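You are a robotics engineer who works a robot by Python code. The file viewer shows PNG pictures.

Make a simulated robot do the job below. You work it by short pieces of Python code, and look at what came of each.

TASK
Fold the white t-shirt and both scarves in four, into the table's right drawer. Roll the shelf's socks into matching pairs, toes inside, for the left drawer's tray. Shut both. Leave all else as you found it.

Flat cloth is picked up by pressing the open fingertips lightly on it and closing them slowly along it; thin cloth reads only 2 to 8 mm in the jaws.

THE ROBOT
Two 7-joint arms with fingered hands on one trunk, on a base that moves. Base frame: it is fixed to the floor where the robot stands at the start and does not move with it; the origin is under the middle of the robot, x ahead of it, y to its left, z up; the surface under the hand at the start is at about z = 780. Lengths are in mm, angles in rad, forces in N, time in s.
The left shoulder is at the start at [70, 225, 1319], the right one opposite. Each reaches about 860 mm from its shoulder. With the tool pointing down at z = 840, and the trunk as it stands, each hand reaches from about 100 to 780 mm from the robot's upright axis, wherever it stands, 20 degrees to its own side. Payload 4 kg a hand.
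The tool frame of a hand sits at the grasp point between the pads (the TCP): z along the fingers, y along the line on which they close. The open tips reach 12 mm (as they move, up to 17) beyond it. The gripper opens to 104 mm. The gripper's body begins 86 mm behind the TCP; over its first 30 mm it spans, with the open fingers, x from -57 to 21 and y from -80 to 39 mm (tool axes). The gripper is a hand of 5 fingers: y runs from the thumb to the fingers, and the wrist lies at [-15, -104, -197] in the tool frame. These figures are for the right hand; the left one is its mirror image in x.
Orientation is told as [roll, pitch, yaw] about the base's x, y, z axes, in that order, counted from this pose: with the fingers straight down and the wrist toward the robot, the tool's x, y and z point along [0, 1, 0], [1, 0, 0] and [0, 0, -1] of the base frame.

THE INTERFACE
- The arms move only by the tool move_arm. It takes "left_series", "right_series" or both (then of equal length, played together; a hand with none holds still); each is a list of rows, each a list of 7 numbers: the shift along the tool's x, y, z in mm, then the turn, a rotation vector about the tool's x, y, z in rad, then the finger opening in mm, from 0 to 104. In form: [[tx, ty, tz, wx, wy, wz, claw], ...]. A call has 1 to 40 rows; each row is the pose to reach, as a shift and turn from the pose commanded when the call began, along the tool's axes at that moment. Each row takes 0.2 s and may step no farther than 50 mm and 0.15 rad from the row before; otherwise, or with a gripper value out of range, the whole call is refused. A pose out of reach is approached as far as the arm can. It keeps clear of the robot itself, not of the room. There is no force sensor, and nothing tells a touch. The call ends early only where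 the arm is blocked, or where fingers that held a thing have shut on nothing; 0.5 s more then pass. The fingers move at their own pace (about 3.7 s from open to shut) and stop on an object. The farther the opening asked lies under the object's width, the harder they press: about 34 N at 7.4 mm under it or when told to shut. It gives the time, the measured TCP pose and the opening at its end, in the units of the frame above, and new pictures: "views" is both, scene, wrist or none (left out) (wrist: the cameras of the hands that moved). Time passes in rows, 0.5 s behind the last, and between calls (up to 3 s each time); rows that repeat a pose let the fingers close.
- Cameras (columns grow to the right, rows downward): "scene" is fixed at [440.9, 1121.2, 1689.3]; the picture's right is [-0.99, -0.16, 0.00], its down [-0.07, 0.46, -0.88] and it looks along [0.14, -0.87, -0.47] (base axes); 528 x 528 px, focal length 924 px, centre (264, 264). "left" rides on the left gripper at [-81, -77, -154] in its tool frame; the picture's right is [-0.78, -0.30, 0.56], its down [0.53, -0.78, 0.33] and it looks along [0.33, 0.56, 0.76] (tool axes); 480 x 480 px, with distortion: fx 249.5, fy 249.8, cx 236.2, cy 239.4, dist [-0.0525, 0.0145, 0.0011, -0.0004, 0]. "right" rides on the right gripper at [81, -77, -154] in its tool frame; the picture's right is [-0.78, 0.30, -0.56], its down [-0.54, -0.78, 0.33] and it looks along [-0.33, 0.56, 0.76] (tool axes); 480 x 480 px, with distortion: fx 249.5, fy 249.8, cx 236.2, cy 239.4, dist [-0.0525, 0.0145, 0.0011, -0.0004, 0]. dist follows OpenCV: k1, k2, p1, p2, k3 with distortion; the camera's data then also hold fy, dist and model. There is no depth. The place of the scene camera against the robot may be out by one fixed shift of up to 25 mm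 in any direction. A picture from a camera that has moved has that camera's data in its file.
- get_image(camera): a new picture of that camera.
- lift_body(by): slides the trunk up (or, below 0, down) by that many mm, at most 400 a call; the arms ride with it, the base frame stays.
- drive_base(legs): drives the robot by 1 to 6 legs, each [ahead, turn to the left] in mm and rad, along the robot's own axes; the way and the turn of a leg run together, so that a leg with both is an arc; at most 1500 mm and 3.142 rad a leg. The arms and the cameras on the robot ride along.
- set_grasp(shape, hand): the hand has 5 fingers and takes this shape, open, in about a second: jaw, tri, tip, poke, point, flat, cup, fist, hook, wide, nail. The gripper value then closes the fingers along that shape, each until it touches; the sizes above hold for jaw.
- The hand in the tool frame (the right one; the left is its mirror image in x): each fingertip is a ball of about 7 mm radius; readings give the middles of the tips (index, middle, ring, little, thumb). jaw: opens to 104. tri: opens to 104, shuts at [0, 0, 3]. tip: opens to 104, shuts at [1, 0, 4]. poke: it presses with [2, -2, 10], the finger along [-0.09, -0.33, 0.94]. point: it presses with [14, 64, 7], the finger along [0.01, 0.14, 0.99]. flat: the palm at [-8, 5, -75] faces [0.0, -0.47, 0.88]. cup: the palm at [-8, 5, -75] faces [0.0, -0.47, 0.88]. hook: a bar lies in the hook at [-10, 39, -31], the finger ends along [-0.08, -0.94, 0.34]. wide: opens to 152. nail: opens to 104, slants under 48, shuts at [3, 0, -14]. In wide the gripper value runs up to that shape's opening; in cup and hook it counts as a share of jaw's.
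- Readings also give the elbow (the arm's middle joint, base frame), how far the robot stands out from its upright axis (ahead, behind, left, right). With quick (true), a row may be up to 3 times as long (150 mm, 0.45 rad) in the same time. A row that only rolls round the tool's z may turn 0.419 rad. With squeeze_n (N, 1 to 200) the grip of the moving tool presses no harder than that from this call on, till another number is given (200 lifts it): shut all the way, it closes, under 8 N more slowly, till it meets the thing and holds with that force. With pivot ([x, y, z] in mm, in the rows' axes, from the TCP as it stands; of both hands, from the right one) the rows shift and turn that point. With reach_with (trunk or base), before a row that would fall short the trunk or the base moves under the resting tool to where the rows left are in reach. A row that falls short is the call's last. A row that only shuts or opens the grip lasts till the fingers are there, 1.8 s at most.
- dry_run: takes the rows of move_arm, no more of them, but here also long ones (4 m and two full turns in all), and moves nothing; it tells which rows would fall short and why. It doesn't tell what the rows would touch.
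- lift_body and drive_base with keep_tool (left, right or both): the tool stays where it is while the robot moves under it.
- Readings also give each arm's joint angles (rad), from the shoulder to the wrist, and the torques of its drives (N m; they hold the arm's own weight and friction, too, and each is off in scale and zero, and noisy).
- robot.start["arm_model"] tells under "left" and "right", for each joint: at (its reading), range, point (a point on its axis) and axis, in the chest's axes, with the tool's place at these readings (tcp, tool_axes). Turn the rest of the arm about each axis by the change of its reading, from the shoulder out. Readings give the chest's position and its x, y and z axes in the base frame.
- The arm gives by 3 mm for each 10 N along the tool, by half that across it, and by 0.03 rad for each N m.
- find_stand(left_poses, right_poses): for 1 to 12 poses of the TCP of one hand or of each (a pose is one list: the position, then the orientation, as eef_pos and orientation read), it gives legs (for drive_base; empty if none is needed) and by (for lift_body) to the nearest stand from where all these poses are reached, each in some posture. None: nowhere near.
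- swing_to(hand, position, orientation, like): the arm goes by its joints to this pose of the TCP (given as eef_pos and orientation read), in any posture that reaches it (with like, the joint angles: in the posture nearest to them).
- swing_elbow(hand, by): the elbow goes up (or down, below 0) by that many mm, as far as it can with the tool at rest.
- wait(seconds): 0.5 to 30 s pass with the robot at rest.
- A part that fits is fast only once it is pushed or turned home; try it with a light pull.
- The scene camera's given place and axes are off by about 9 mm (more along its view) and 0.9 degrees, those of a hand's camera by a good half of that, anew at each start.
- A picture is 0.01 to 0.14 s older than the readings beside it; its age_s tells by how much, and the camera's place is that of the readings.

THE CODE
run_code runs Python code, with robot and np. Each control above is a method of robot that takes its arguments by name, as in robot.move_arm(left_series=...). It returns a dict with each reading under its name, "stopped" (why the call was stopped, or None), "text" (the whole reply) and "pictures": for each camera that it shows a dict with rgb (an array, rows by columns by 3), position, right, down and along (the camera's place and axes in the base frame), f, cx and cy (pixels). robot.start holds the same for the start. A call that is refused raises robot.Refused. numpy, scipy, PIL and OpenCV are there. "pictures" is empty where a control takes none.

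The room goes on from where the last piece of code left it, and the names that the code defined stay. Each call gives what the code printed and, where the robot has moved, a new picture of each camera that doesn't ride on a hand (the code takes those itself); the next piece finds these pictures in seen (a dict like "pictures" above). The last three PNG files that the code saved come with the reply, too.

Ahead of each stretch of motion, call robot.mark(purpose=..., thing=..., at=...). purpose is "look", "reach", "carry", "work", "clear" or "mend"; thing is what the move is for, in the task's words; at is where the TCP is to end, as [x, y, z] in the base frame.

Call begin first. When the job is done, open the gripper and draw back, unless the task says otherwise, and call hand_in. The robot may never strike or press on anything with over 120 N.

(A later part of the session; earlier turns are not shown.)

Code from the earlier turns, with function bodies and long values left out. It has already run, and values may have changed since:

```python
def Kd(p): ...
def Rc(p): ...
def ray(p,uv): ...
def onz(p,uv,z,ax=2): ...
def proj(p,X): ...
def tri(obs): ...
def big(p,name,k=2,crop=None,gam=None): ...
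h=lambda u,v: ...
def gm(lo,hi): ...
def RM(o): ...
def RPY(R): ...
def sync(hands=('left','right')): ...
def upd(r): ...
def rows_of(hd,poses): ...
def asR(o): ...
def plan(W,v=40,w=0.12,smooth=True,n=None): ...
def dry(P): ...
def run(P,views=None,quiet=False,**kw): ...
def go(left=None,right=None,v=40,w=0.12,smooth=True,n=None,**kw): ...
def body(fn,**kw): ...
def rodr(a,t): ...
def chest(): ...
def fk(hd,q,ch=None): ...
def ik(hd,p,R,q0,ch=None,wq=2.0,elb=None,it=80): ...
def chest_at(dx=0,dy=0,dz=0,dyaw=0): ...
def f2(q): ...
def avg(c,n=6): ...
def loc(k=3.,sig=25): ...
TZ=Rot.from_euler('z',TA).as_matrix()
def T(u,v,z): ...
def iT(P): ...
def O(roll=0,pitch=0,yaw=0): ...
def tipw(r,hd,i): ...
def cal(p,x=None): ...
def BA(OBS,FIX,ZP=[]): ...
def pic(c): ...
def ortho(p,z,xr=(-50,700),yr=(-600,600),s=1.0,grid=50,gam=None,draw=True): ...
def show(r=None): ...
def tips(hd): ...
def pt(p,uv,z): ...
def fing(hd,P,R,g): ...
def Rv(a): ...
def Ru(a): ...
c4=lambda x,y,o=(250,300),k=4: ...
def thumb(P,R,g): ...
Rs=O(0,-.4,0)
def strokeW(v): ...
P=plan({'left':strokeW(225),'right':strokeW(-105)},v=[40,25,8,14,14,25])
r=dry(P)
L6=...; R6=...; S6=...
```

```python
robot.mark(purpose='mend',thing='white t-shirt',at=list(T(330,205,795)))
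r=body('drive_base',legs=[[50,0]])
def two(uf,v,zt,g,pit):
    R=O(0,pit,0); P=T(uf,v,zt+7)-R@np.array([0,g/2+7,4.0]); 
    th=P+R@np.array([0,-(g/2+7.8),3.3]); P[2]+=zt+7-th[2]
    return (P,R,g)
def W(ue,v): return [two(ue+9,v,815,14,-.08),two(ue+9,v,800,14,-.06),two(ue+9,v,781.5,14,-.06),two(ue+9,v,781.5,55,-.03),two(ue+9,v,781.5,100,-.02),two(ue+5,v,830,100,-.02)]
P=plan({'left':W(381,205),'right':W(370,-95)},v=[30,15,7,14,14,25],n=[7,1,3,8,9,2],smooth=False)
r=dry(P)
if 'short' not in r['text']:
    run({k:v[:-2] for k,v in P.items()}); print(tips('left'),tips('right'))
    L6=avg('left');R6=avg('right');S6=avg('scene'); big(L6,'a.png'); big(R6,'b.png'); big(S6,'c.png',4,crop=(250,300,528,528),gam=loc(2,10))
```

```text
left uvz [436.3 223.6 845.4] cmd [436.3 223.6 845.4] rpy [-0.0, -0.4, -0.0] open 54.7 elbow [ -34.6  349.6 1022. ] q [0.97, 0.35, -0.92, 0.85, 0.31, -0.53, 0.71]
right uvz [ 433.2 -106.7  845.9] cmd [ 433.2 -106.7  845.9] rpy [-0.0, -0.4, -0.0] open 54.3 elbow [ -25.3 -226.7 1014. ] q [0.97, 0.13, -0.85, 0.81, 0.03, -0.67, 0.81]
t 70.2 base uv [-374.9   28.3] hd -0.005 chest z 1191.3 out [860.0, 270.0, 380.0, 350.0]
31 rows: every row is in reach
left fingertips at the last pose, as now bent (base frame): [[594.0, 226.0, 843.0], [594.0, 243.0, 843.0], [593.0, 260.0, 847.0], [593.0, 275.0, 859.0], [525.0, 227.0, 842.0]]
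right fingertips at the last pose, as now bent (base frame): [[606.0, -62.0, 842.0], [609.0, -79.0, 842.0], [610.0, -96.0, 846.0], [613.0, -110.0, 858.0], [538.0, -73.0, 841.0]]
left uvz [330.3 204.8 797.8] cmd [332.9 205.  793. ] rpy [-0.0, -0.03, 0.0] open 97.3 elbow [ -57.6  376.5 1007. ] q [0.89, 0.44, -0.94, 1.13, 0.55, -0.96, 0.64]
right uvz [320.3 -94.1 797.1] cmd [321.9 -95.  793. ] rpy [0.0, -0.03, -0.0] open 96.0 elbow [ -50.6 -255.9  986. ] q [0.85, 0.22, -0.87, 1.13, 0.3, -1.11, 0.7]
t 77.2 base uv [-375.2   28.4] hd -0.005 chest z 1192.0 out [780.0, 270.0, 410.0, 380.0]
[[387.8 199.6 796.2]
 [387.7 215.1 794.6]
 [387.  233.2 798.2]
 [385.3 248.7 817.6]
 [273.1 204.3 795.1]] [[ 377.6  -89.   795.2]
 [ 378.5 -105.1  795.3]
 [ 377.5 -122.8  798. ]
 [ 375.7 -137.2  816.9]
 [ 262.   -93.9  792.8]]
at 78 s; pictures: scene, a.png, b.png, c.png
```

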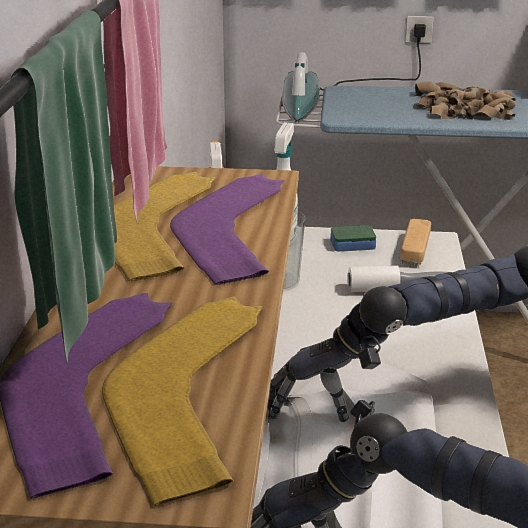

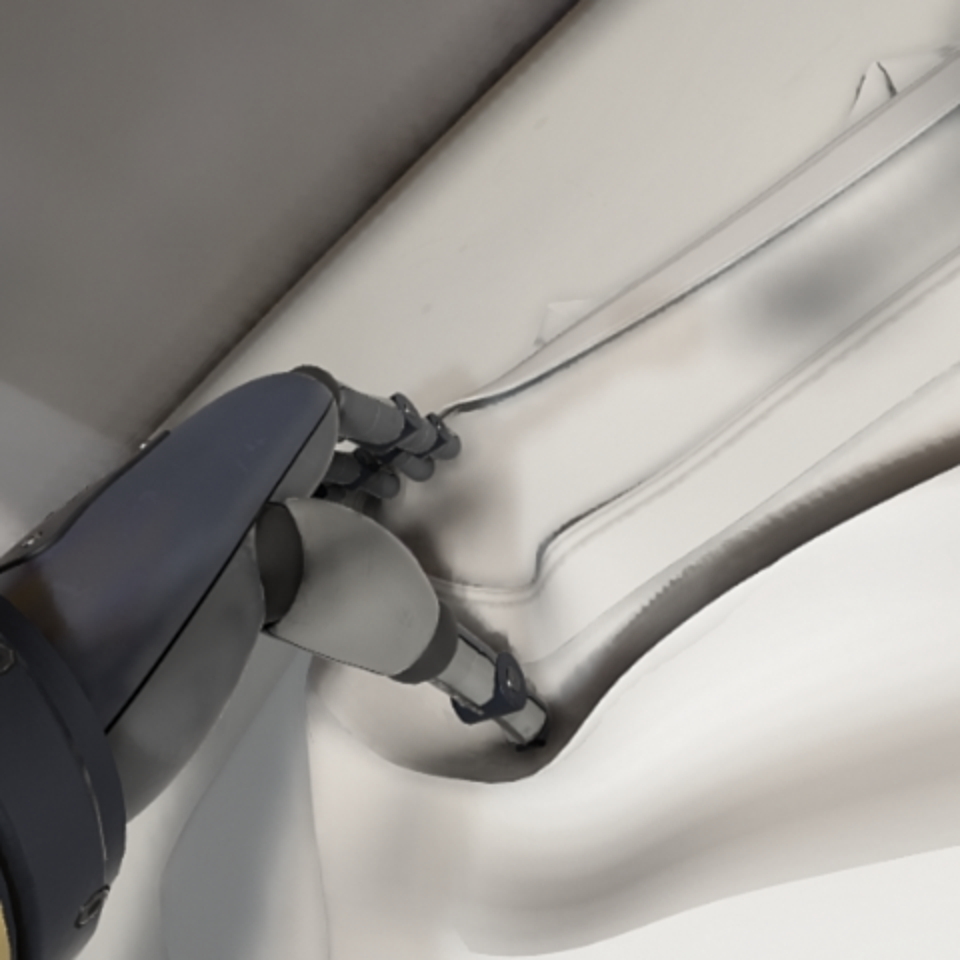

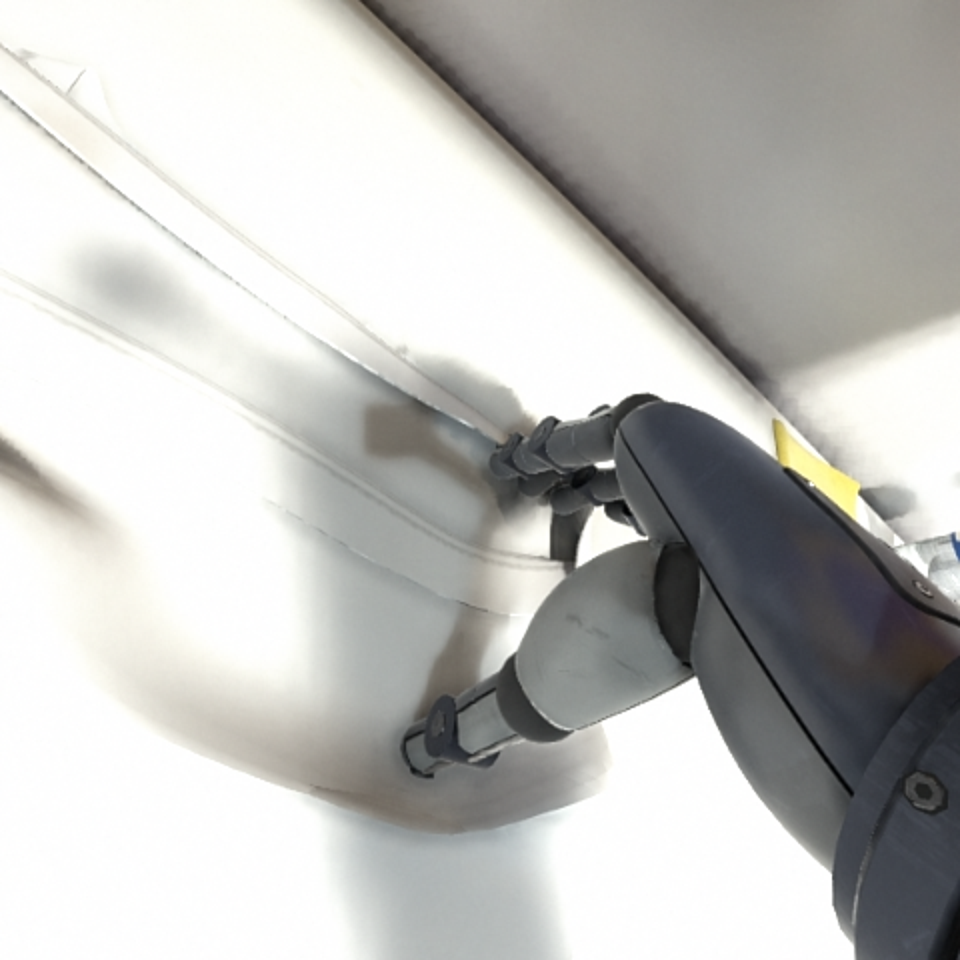

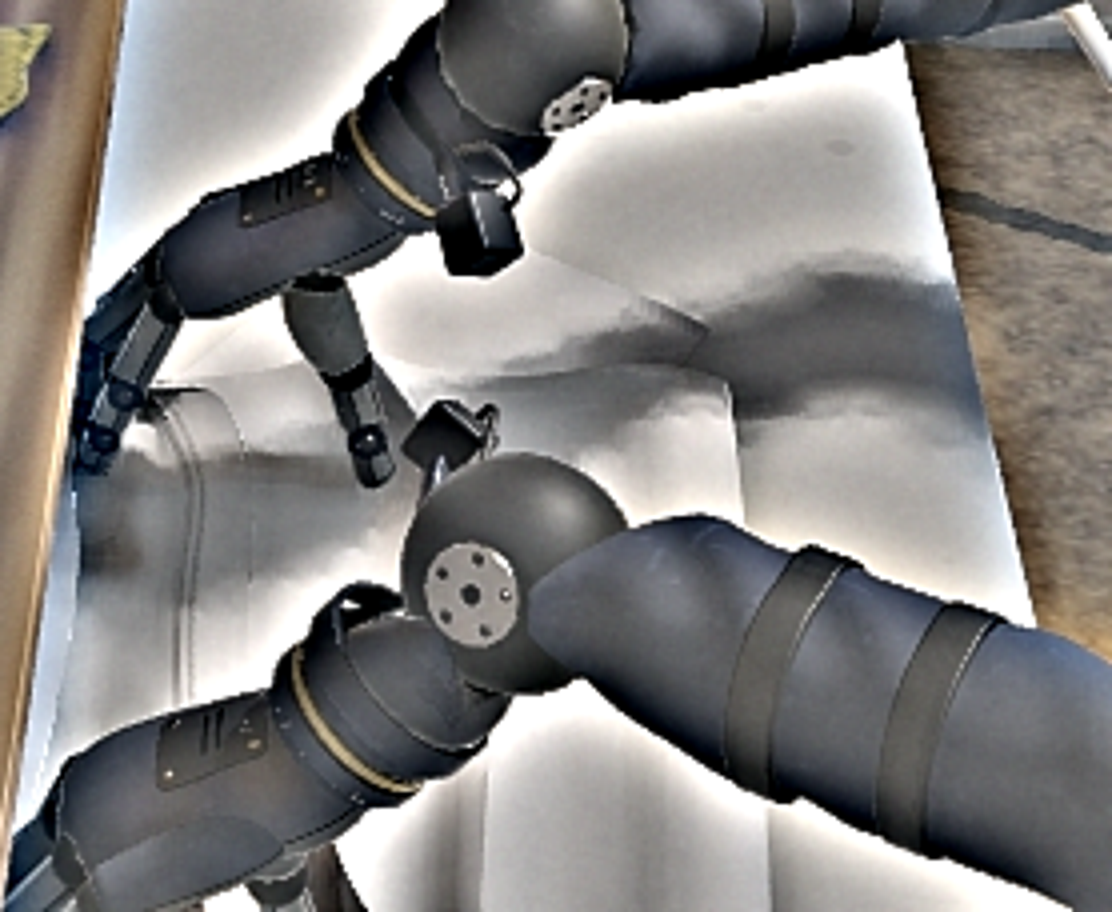

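```python
P=plan({'left':[(T(333,205,845),None,90),(T(230,230,865),O(0,-.1,-.1),65),(T(135,255,840),O(0,-.15,-.15),44)],'right':[(T(322,-95,845),None,90),(T(225,-120,865),O(0,-.1,.1),65),(T(130,-140,840),O(0,-.15,.15),44)]},v=25)
r=dry(P)
robot.mark(purpose='mend',thing='white t-shirt',at=list(T(135,255,800)))
run(P)
L6=avg('left');R6=avg('right');S6=avg('scene'); big(L6,'a.png'); big(R6,'b.png'); ortho(S6,788,xr=(-20,450),yr=(-400,200),s=1.6,grid=25,gam=loc(2.5,10)).save('c.png')
```

```text
11 rows: every row is in reach
left fingertips at the last pose, as now bent (base frame): [[419.0, 254.0, 849.0], [420.0, 270.0, 848.0], [421.0, 288.0, 851.0], [418.0, 304.0, 870.0], [307.0, 269.0, 833.0]]
right fingertips at the last pose, as now bent (base frame): [[443.0, -111.0, 849.0], [448.0, -127.0, 848.0], [450.0, -144.0, 851.0], [450.0, -160.0, 869.0], [333.0, -142.0, 832.0]]
left uvz [132.2 255.  843.1] cmd [135. 255. 840.] rpy [-0.0, -0.16, -0.15] open 45.0 elbow [-215.2  531.9 1038. ] q [0.44, 1.06, -0.84, 2.09, 0.41, -0.94, 0.92]
right uvz [ 127.9 -139.9  842.9] cmd [ 130. -140.  840.] rpy [-0.0, -0.15, 0.15] open 43.5 elbow [-180.7 -397.4  955. ] q [0.44, 0.69, -0.81, 2.12, 0.22, -1.3, 0.83]
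t 81.0 base uv [-375.2   28.4] hd -0.005 chest z 1191.1 out [570.0, 270.0, 560.0, 520.0]
at 81 s; pictures: scene, a.png, b.png, c.png
```

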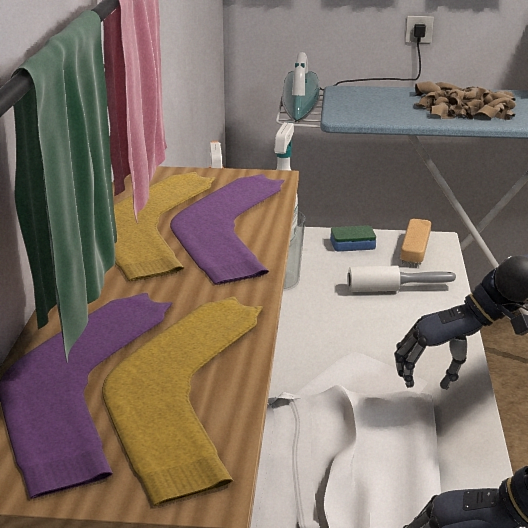

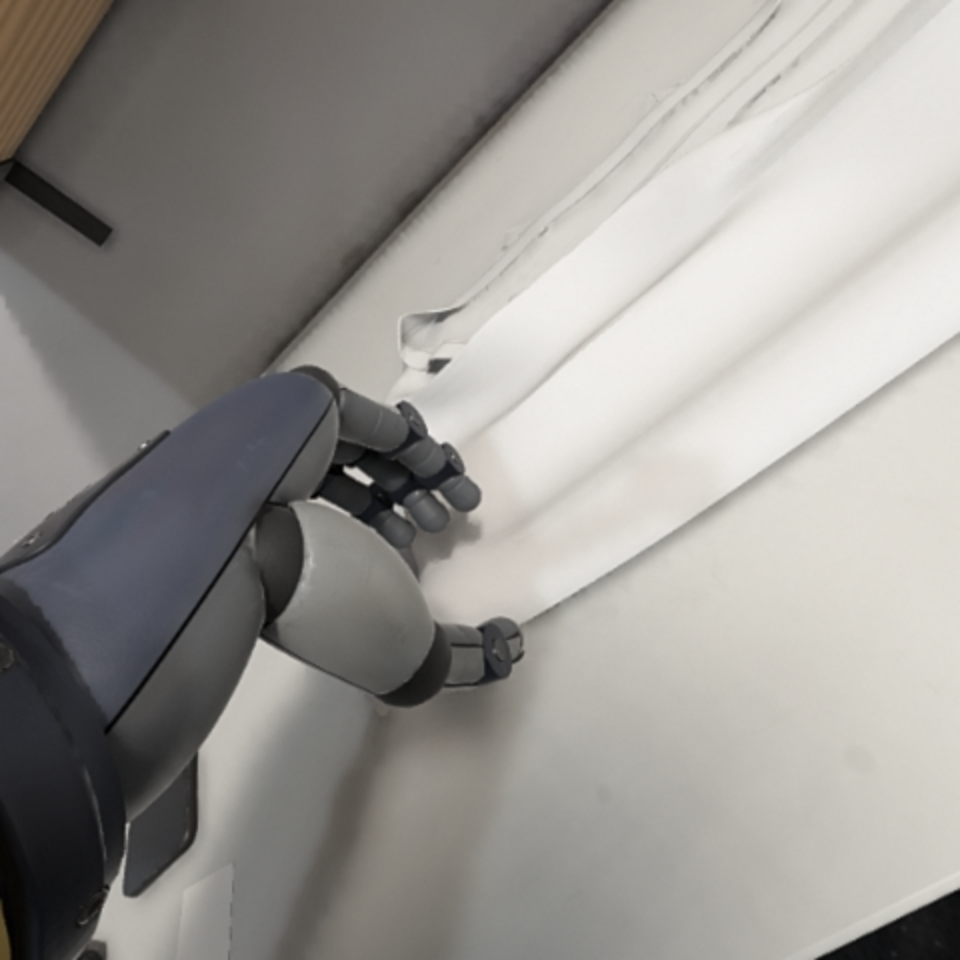

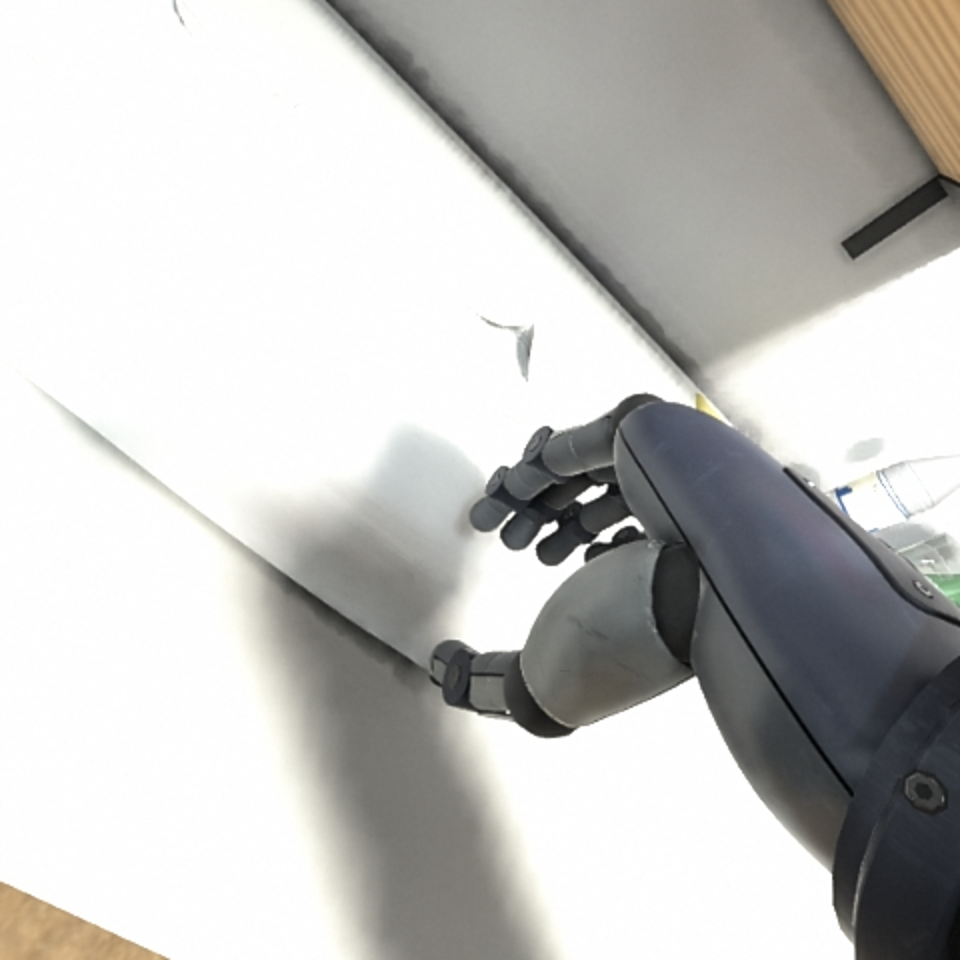

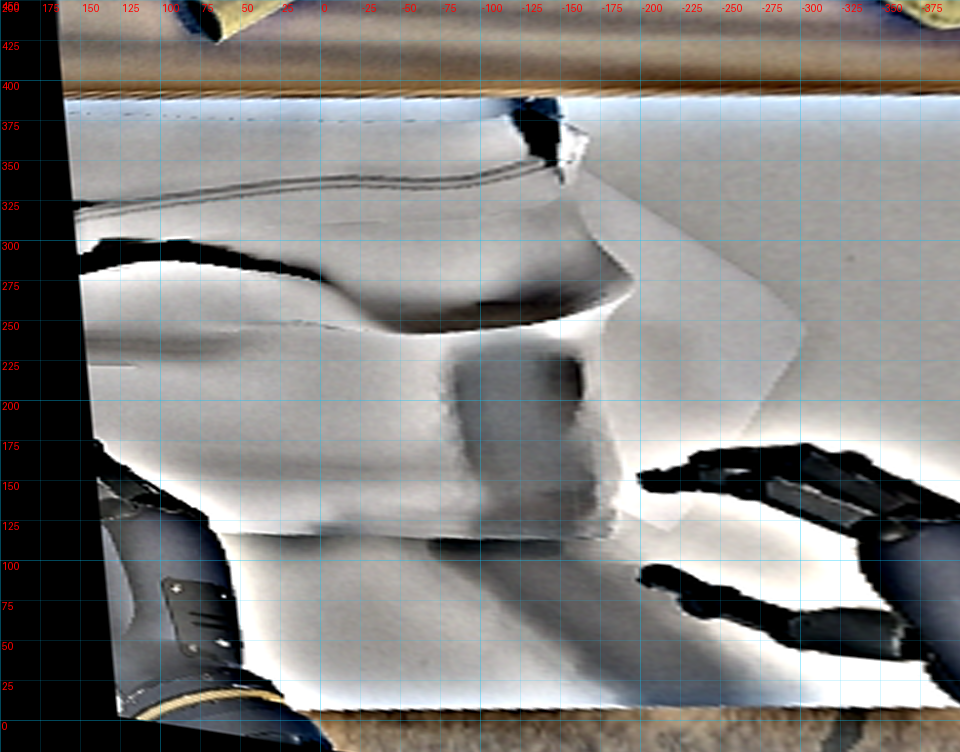

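```python
eL=pt(L6,h(545,610),784); eL2=pt(L6,h(700,513),784); eR=pt(R6,h(410,660),784); print(eL,eL2,eR)
def tpose(u,v,zt,g,pit,yaw,roll=0):
    R=O(roll,pit,yaw); return (thumb(T(u,v,zt+7),R,g),R,g)
def W(ue,v,yaw): return [tpose(ue-16,v,795,44,-.15,yaw),tpose(ue-16,v,778.5,44,-.15,yaw),tpose(ue+2,v,778.5,22,-.25,yaw),tpose(ue+14,v,778.5,0,-.35,yaw),tpose(ue+14,v,778.5,0,-.35,yaw)]
P=plan({'left':W(eL[0]+1,260,-.1),'right':W(eR[0],-143,.1)},v=[25,7,14,14,14],n=[1,3,5,5,2],smooth=False)
robot.mark(purpose='reach',thing='white t-shirt',at=list(P['left'][-1][0]))
run(P); print(tips('left'),tips('right'))
L6=avg('left');R6=avg('right'); big(L6,'a.png',4,crop=(160,200,340,380)); big(R6,'b.png',4,crop=(150,200,330,380))
```

```text
[130.7 253.6 784. ] [122.5 175.5 784. ] [ 115.6 -154.3  784. ]
left uvz [147.9 259.7 796.6] cmd [151.9 259.4 791.3] rpy [-0.0, -0.36, -0.1] open 5.1 elbow [-241.5  515.8 1000. ] q [0.24, 0.97, -0.8, 1.97, -0.07, -0.73, 1.18]
right uvz [ 133.  -141.3  799.1] cmd [ 135.7 -142.4  791.3] rpy [0.01, -0.36, 0.1] open 0.0 elbow [-229.4 -391.7  931. ] q [0.24, 0.67, -0.81, 2.05, -0.17, -1.03, 0.99]
t 84.9 base uv [-375.2   28.4] hd -0.005 chest z 1191.3 out [560.0, 270.0, 550.0, 520.0]
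[[161.9 252.  796.7]
 [160.1 269.2 795.8]
 [156.3 286.9 798.5]
 [154.8 302.1 810.7]
 [148.7 259.3 799.3]] [[ 140.6 -133.3  796.2]
 [ 136.8 -151.9  794.5]
 [ 135.4 -168.5  798.5]
 [ 134.2 -184.2  810.8]
 [ 132.  -141.3  795.6]]
at 87 s; pictures: scene, a.png, b.png
```

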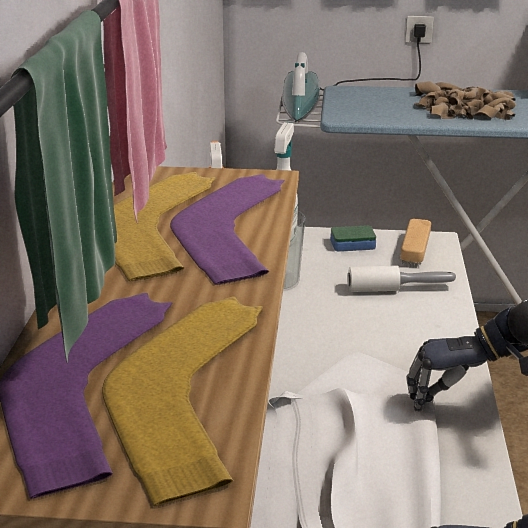

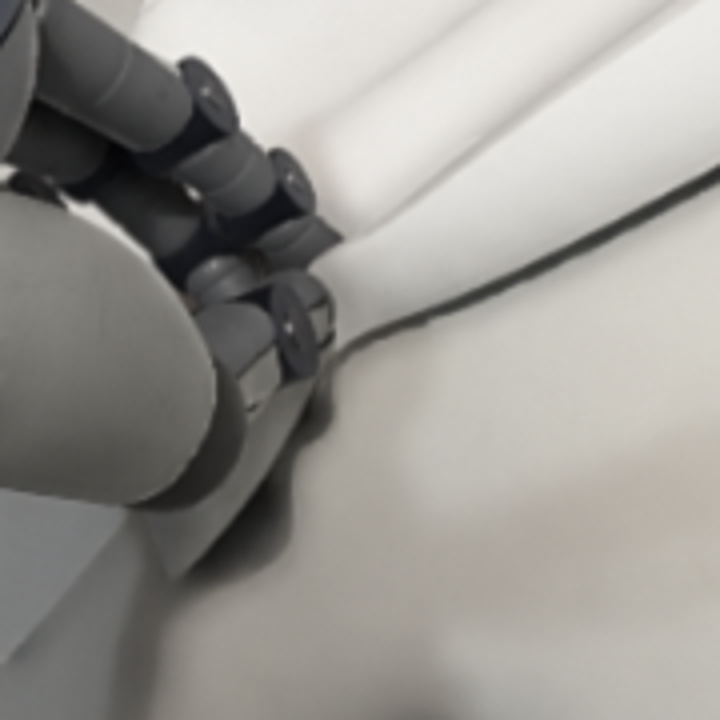

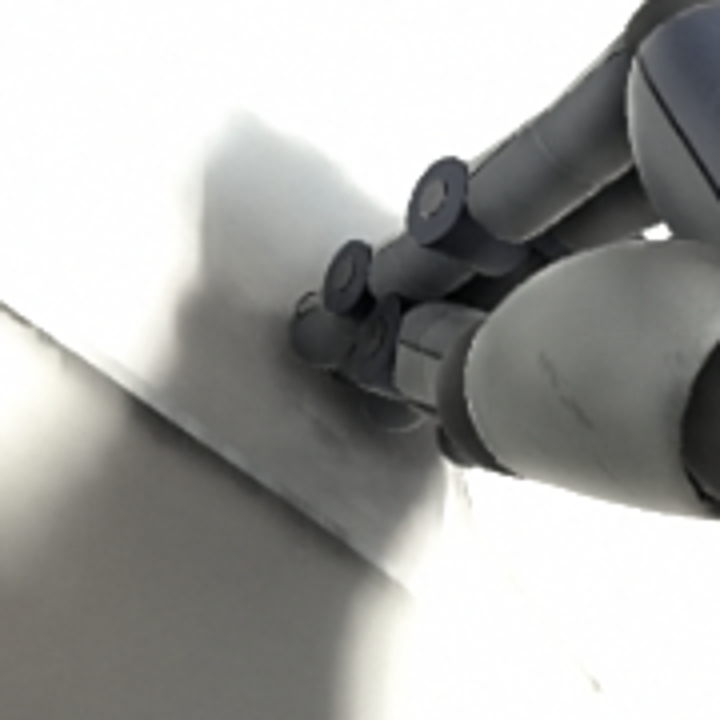

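```python
def fpose(hd,u,v,zt,g,pit,yaw,roll=0):
    R=O(roll,pit,yaw); return (fing(hd,T(u,v,zt+7),R,g),R,g)
eR=pt(R6,(150+330/4,200+533/4),784); print(eR)
sh=-125
WL=[(T(150,260,803),None,0),(T(150+sh,260,803),None,0)]+[(None,None,0)]*3
WR=[fpose('right',140,-143,786,0,-.3,.1),fpose('right',140+sh,-143,786,0,-.1,.1),fpose('right',140+sh,-143,786,48,.02,.1),fpose('right',140+sh,-143,786,48,-.4,.1),fpose('right',140+sh,-143,786,48,-.8,.1)]
P=plan({'left':WL,'right':WR},v=[20,20,30,30,30],n=[1,6,9,3,3],smooth=False)
r=dry(P)
robot.mark(purpose='mend',thing='white t-shirt',at=list(P['right'][-1][0]))
run(P); print(tips('right'))
R6=avg('right'); big(R6,'b.png')
```

```text
[ 108.  -153.9  784. ]
25 rows: every row is in reach
left fingertips at the last pose, as now bent (base frame): [[268.0, 254.0, 806.0], [264.0, 271.0, 805.0], [259.0, 289.0, 806.0], [255.0, 303.0, 819.0], [254.0, 260.0, 808.0]]
right fingertips at the last pose, as now bent (base frame): [[255.0, -134.0, 775.0], [255.0, -153.0, 773.0], [256.0, -171.0, 775.0], [251.0, -187.0, 785.0], [255.0, -143.0, 778.0]]
left uvz [ 22.7 259.3 805.5] cmd [ 25. 260. 803.] rpy [-0.0, -0.36, -0.1] open 3.4 elbow [-308.  552. 1051.] q [-0.16, 1.18, -0.73, 2.3, -0.42, -0.84, 1.5]
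right uvz [ -11.2 -142.4  775.2] cmd [  -9.6 -143.   773.5] rpy [-0.01, -0.81, 0.11] open 46.7 elbow [-377.1 -408.5  944. ] q [-0.33, 0.74, -0.89, 2.07, -1.48, -0.92, 1.81]
t 94.3 base uv [-375.2   28.4] hd -0.005 chest z 1190.9 out [440.0, 270.0, 580.0, 530.0]
[[  12.9 -134.   794.9]
 [  14.5 -151.3  795.2]
 [  14.3 -167.9  798.6]
 [   7.  -183.9  808.9]
 [ -30.7 -144.5  750.2]]
at 94 s; pictures: scene, b.png
```

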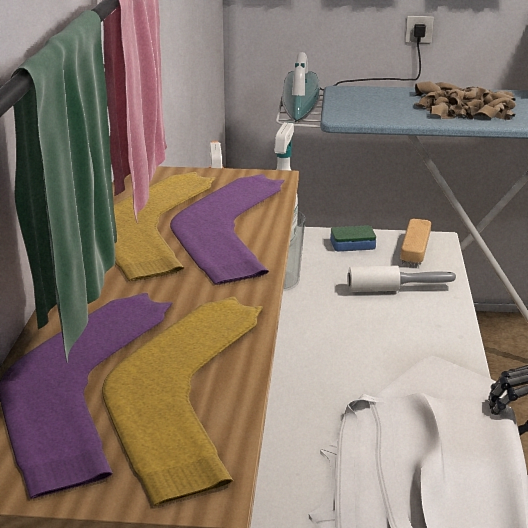

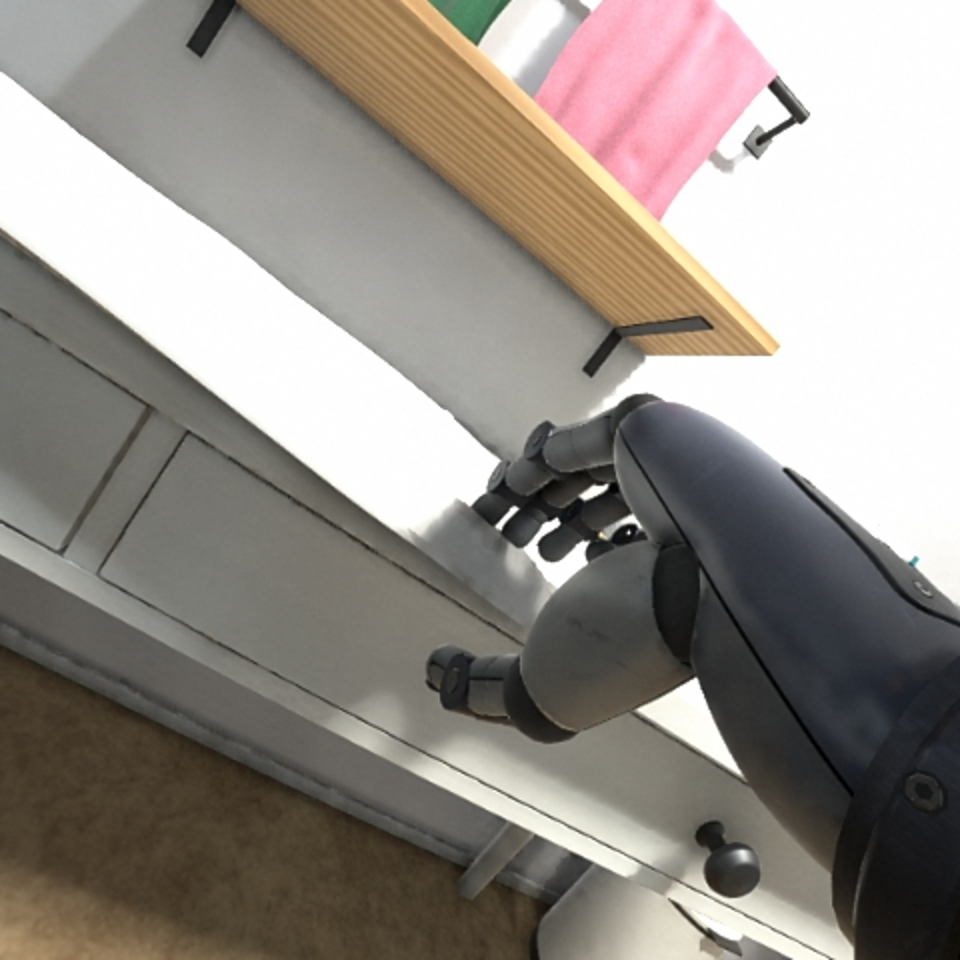

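```python
big(R6,'a.png',5,crop=(170,220,310,370),gam=lambda im:gm(80,255)(im))
WR=[fpose('right',10,-143,786,32,-.95,.1),fpose('right',3,-143,786,16,-.95,.1),fpose('right',0,-143,786,0,-.95,.1),fpose('right',0,-143,786,0,-.95,.1)]
WL=[(T(20,260,803),None,0),(T(13,260,803),None,0),(T(10,260,803),None,0),(None,None,0)]
P=plan({'left':WL,'right':WR},n=[3,3,4,2],smooth=False)
r=dry(P)
if 'short' not in r['text']:
    run(P); print(tips('right'))
    R6=avg('right'); big(R6,'b.png',5,crop=(170,220,310,370))
```

```text
12 rows: every row is in reach
left fingertips at the last pose, as now bent (base frame): [[253.0, 253.0, 806.0], [249.0, 270.0, 805.0], [244.0, 286.0, 806.0], [240.0, 302.0, 819.0], [239.0, 259.0, 808.0]]
right fingertips at the last pose, as now bent (base frame): [[272.0, -132.0, 814.0], [275.0, -148.0, 814.0], [275.0, -166.0, 818.0], [269.0, -182.0, 826.0], [236.0, -144.0, 764.0]]
left uvz [  7.  259.5 804.9] cmd [ 10. 260. 803.] rpy [-0.0, -0.36, -0.1] open 3.4 elbow [-314.8  554.5 1058. ] q [-0.21, 1.2, -0.73, 2.33, -0.48, -0.86, 1.54]
right uvz [  -9.8 -140.6  792. ] cmd [  -7.5 -141.2  789.6] rpy [-0.0, -0.96, 0.11] open 3.6 elbow [-377.  -406.6  941. ] q [-0.33, 0.73, -0.91, 2.01, -1.7, -0.98, 1.97]
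t 97.3 base uv [-375.2   28.4] hd -0.005 chest z 1190.9 out [420.0, 270.0, 580.0, 530.0]
[[   2.8 -131.7  801.9]
 [  -2.9 -152.9  796.4]
 [  -4.2 -168.1  795.7]
 [ -10.3 -183.9  804.5]
 [  -9.  -138.9  796.1]]
at 98 s; pictures: scene, a.png, b.png
```

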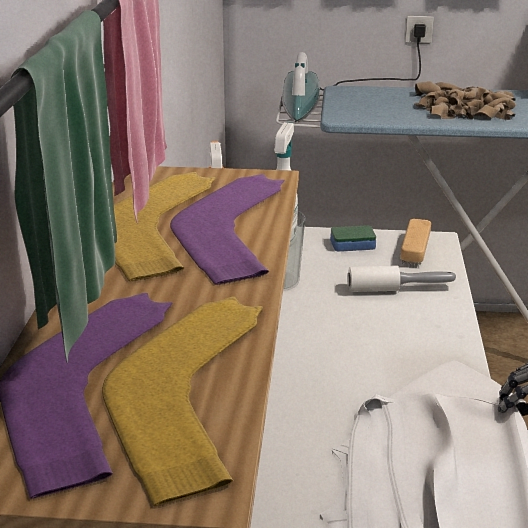

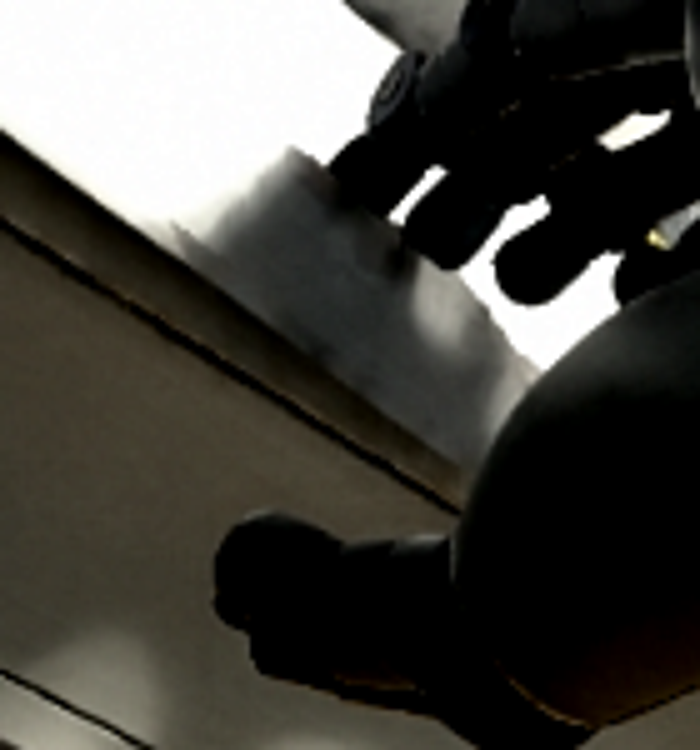

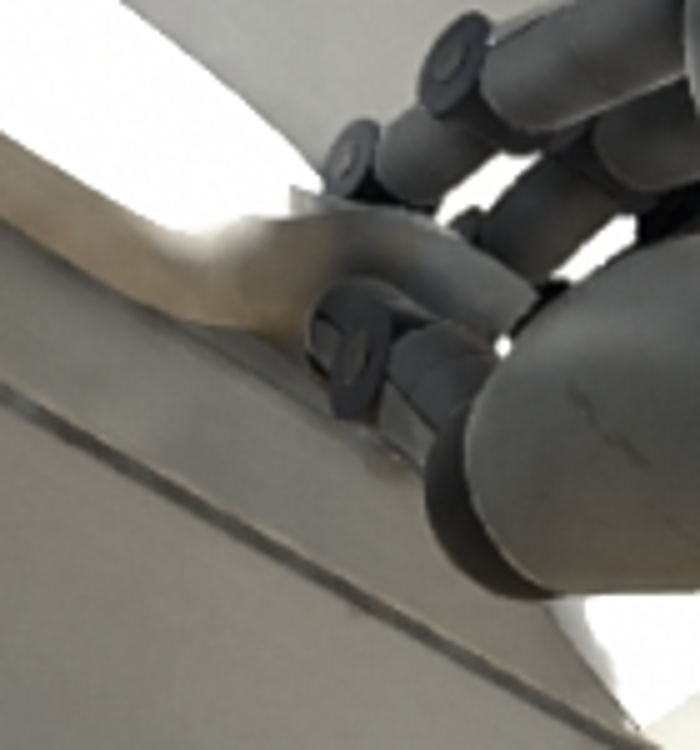

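```python
robot.mark(purpose='mend',thing='white t-shirt',at=list(T(10,260,1140)))
go([(T(25,260,840),None,0)],[(T(15,-141,835),O(0,-.8,.1),0)],v=25,quiet=True)
r=body('drive_base',legs=[[-75,0]])
P=plan({'left':[(T(-10,260,930),O(0,-.35,-.1),0),(T(25,260,1040),O(0,-.3,-.1),0),(T(15,260,1150),O(0,-.3,-.1),0)],'right':[(T(-5,-143,925),O(0,-.5,.1),0),(T(25,-143,1040),O(0,-.3,.1),0),(T(15,-143,1150),O(0,-.3,.1),0)]},v=30)
r=dry(P)
if 'short' not in r['text']:
    run(P)
    L6=avg('left');R6=avg('right');S6=avg('scene'); big(L6,'a.png'); big(R6,'b.png'); big(S6,'c.png',2)
```

```text
left uvz [-54.5 260.2 842.9] cmd [-54.5 260.2 842.9] rpy [-0.0, -0.36, -0.1] open 1.9 elbow [-374.3  563.  1079. ] q [-0.12, 1.28, -0.72, 2.4, -0.33, -0.9, 1.49]
right uvz [ -63.2 -140.4  837.3] cmd [ -63.2 -140.4  837.3] rpy [0.01, -0.81, 0.1] open 2.9 elbow [-439.9 -416.8  948. ] q [-0.3, 0.76, -0.82, 2.26, -1.25, -0.91, 1.58]
t 100.8 base uv [-448.7   25.7] hd -0.001 chest z 1191.3 out [430.0, 270.0, 590.0, 540.0]
12 rows: every row is in reach
left fingertips at the last pose, as now bent (base frame): [[262.0, 252.0, 1149.0], [254.0, 273.0, 1149.0], [251.0, 288.0, 1151.0], [249.0, 304.0, 1163.0], [249.0, 259.0, 1153.0]]
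right fingertips at the last pose, as now bent (base frame): [[294.0, -129.0, 1151.0], [288.0, -151.0, 1151.0], [287.0, -167.0, 1151.0], [288.0, -182.0, 1164.0], [280.0, -138.0, 1154.0]]
left uvz [  15.9  259.9 1150. ] cmd [  15.  260. 1150.] rpy [-0.0, -0.3, -0.09] open 0.8 elbow [-250.   549.6 1124. ] q [0.97, 1.15, -0.4, 2.4, 1.08, -1.58, 0.86]
right uvz [  17.1 -141.8 1150.9] cmd [  15. -143. 1150.] rpy [-0.0, -0.3, 0.11] open 2.9 elbow [-119.1 -392.1 1124. ] q [1.27, 0.66, -0.71, 2.38, 0.85, -1.97, 1.04]
t 104.6 base uv [-448.7   25.7] hd 0.001 chest z 1190.8 out [510.0, 270.0, 580.0, 520.0]
at 106 s; pictures: scene, a.png, b.png, c.png
```

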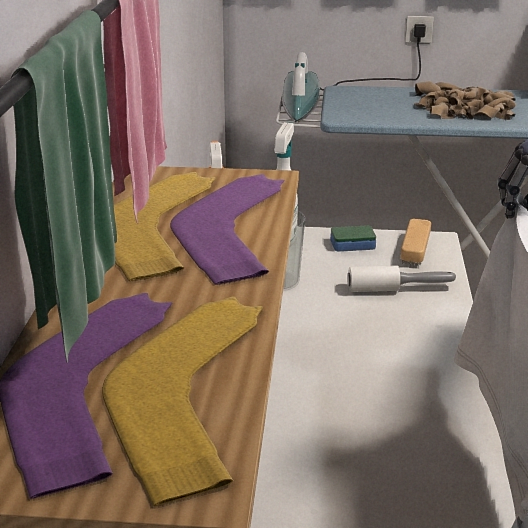

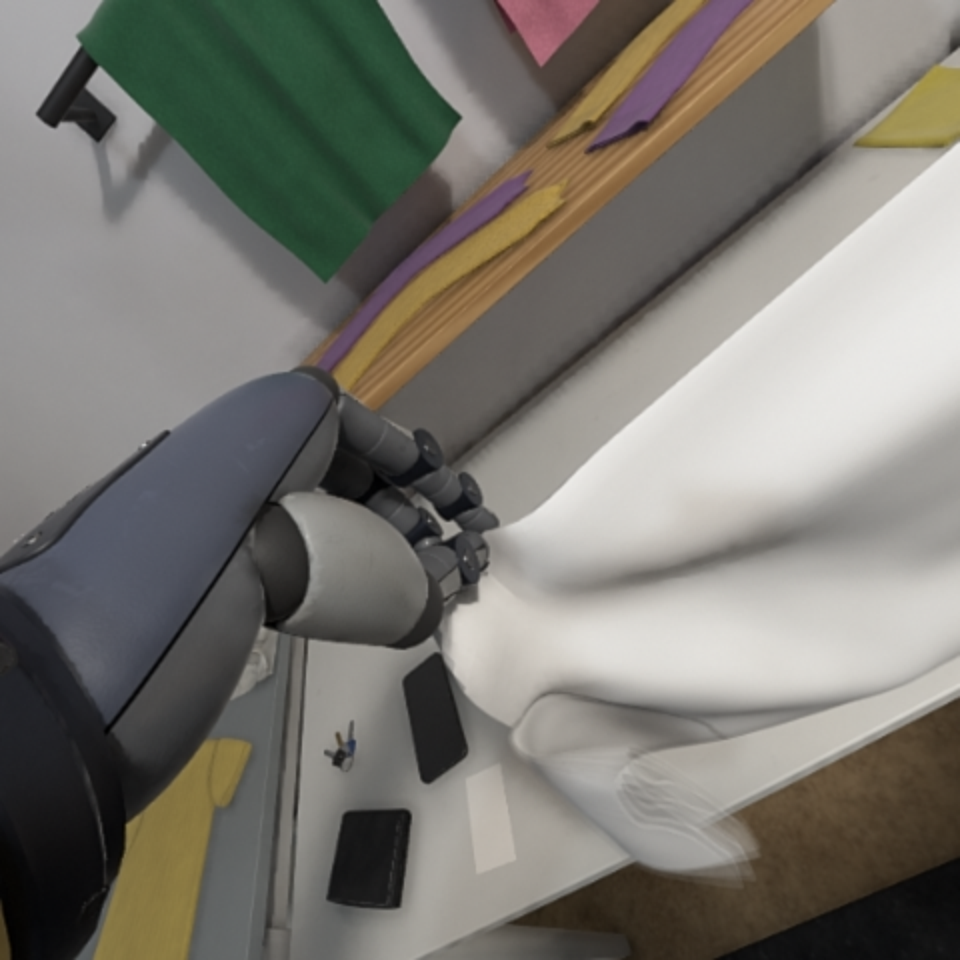

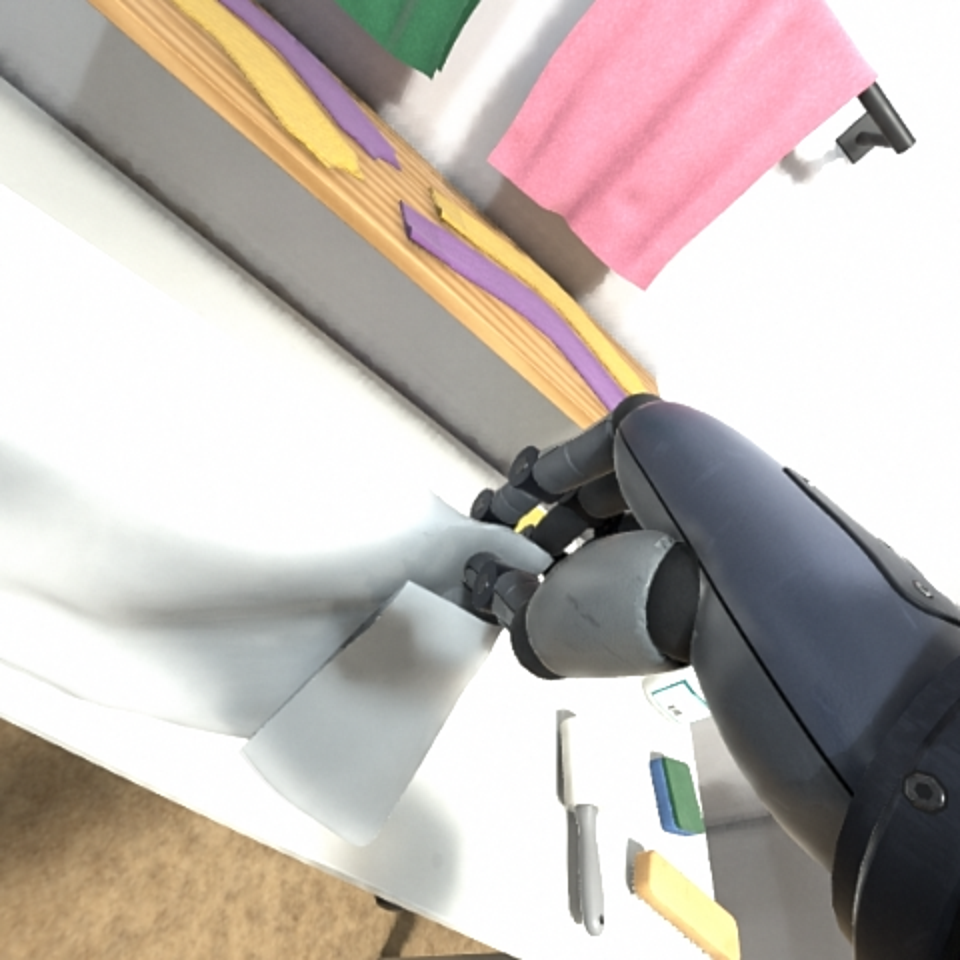

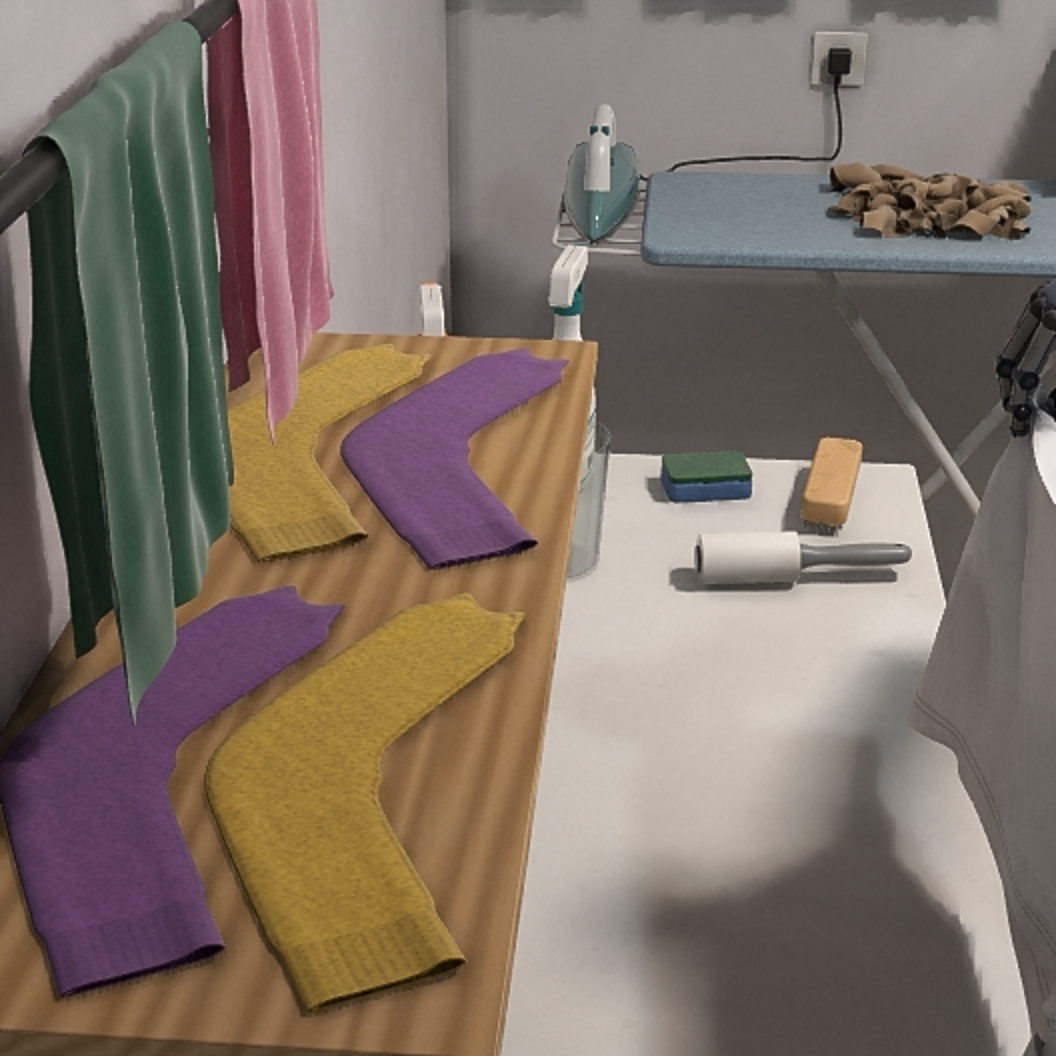

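```python
def W(v,yaw): return [(T(-60,v,1135),O(0,-.1,yaw),0),(T(-70,v,1075),O(0,.05,yaw),0),(T(20,v,1030),O(0,0,yaw),0),(T(140,v,965),O(0,.1,yaw),0),(T(235,v,880),O(0,.25,yaw),0),(T(288,v,822),O(0,.3,yaw),0)]
P=plan({'left':W(260,-.05),'right':W(-143,0)},v=[25,25,30,35,30,22])
r=dry(P)
```

```text
21 rows: left hand would fall short: row 5, 6 (row 5: joint 4 at its end (1 is at the shoulder); short by 21.0 mm and 0.035 rad; the last pose is in reach with the trunk moved by -50.0 mm; with reach_with the robot looks for a place from which the rows are in reach)
right hand would fall short: row 21 (row 21: the arm is stretched; short by 5.0 mm and 0.0 rad; the last pose is in reach with the trunk moved by -50.0 mm; with reach_with the robot looks for a place from which the rows are in reach)
left fingertips at the last pose, as now bent (base frame): [[531.0, 274.0, 812.0], [523.0, 293.0, 817.0], [520.0, 307.0, 821.0], [525.0, 324.0, 831.0], [522.0, 278.0, 822.0]]
right fingertips at the last pose, as now bent (base frame): [[563.0, -110.0, 813.0], [557.0, -132.0, 818.0], [556.0, -147.0, 820.0], [563.0, -162.0, 832.0], [553.0, -117.0, 823.0]]
at 106 s; pictures: scene
```

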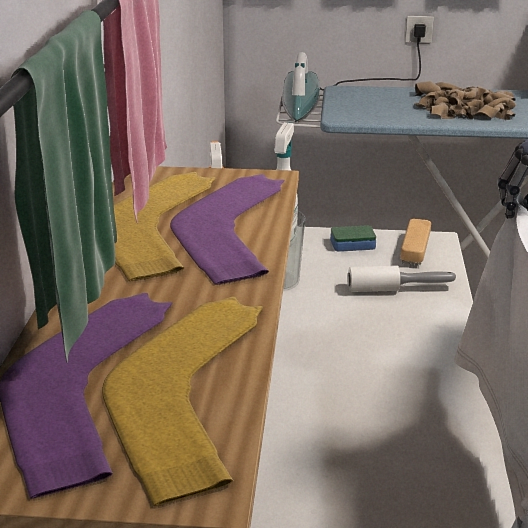

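```python
def onv(p,uv,v,ax=1):
    p=cal(p); o=iT(p['position']); d=ray(p,uv)@TZ; return o+d*(v-o[ax])/d[ax]
print(onv(S6,h(912,725),-190),onv(S6,h(1025,1000),60))
def W(v,y0,y1): return [(T(-62,v,1140),O(0,-.05,y0),0),(T(-70,v,1080),O(0,.1,y0),0),(T(25,v,1035),O(0,.05,y1),0),(T(140,v,965),O(0,.1,y1),0),(T(235,v,880),O(0,.2,y1),0),(T(285,v,825),O(0,.2,y1),0)]
P=plan({'left':W(260,-.4,-.1),'right':W(-143,-.05,0)},v=[25,25,30,35,30,22])
r=dry(P)
if 'short' not in r['text']:
    robot.mark(purpose='mend',thing='white t-shirt',at=list(T(285,260,825)))
    run(P)
    L6=avg('left');R6=avg('right');S6=avg('scene'); big(L6,'a.png'); big(R6,'b.png'); ortho(S6,788,xr=(-60,450),yr=(-400,200),s=1.6,grid=25,gam=loc(2.5,10)).save('c.png')
```

```text
[  77.7 -190.   849.1] [ 12.6  60.  778.1]
21 rows: every row is in reach
left fingertips at the last pose, as now bent (base frame): [[528.0, 273.0, 817.0], [521.0, 293.0, 820.0], [518.0, 307.0, 824.0], [523.0, 323.0, 835.0], [519.0, 278.0, 826.0]]
right fingertips at the last pose, as now bent (base frame): [[561.0, -111.0, 817.0], [554.0, -132.0, 822.0], [553.0, -147.0, 824.0], [559.0, -162.0, 836.0], [550.0, -117.0, 827.0]]
left uvz [285.2 259.2 823.8] cmd [285. 260. 825.] rpy [-0.0, 0.2, -0.1] open 0.8 elbow [ -83.9  333.3 1062. ] q [1.12, 0.3, -0.82, 0.59, 0.84, -1.06, 0.05]
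right uvz [ 286.2 -141.7  825.4] cmd [ 285. -143.  825.] rpy [-0.0, 0.2, 0.0] open 2.7 elbow [ -64.2 -237.8 1097. ] q [1.27, 0.18, -1.38, 0.59, 1.07, -1.01, 0.48]
t 111.3 base uv [-448.7   25.6] hd 0.001 chest z 1191.6 out [790.0, 270.0, 360.0, 360.0]
at 111 s; pictures: scene, a.png, b.png, c.png
```

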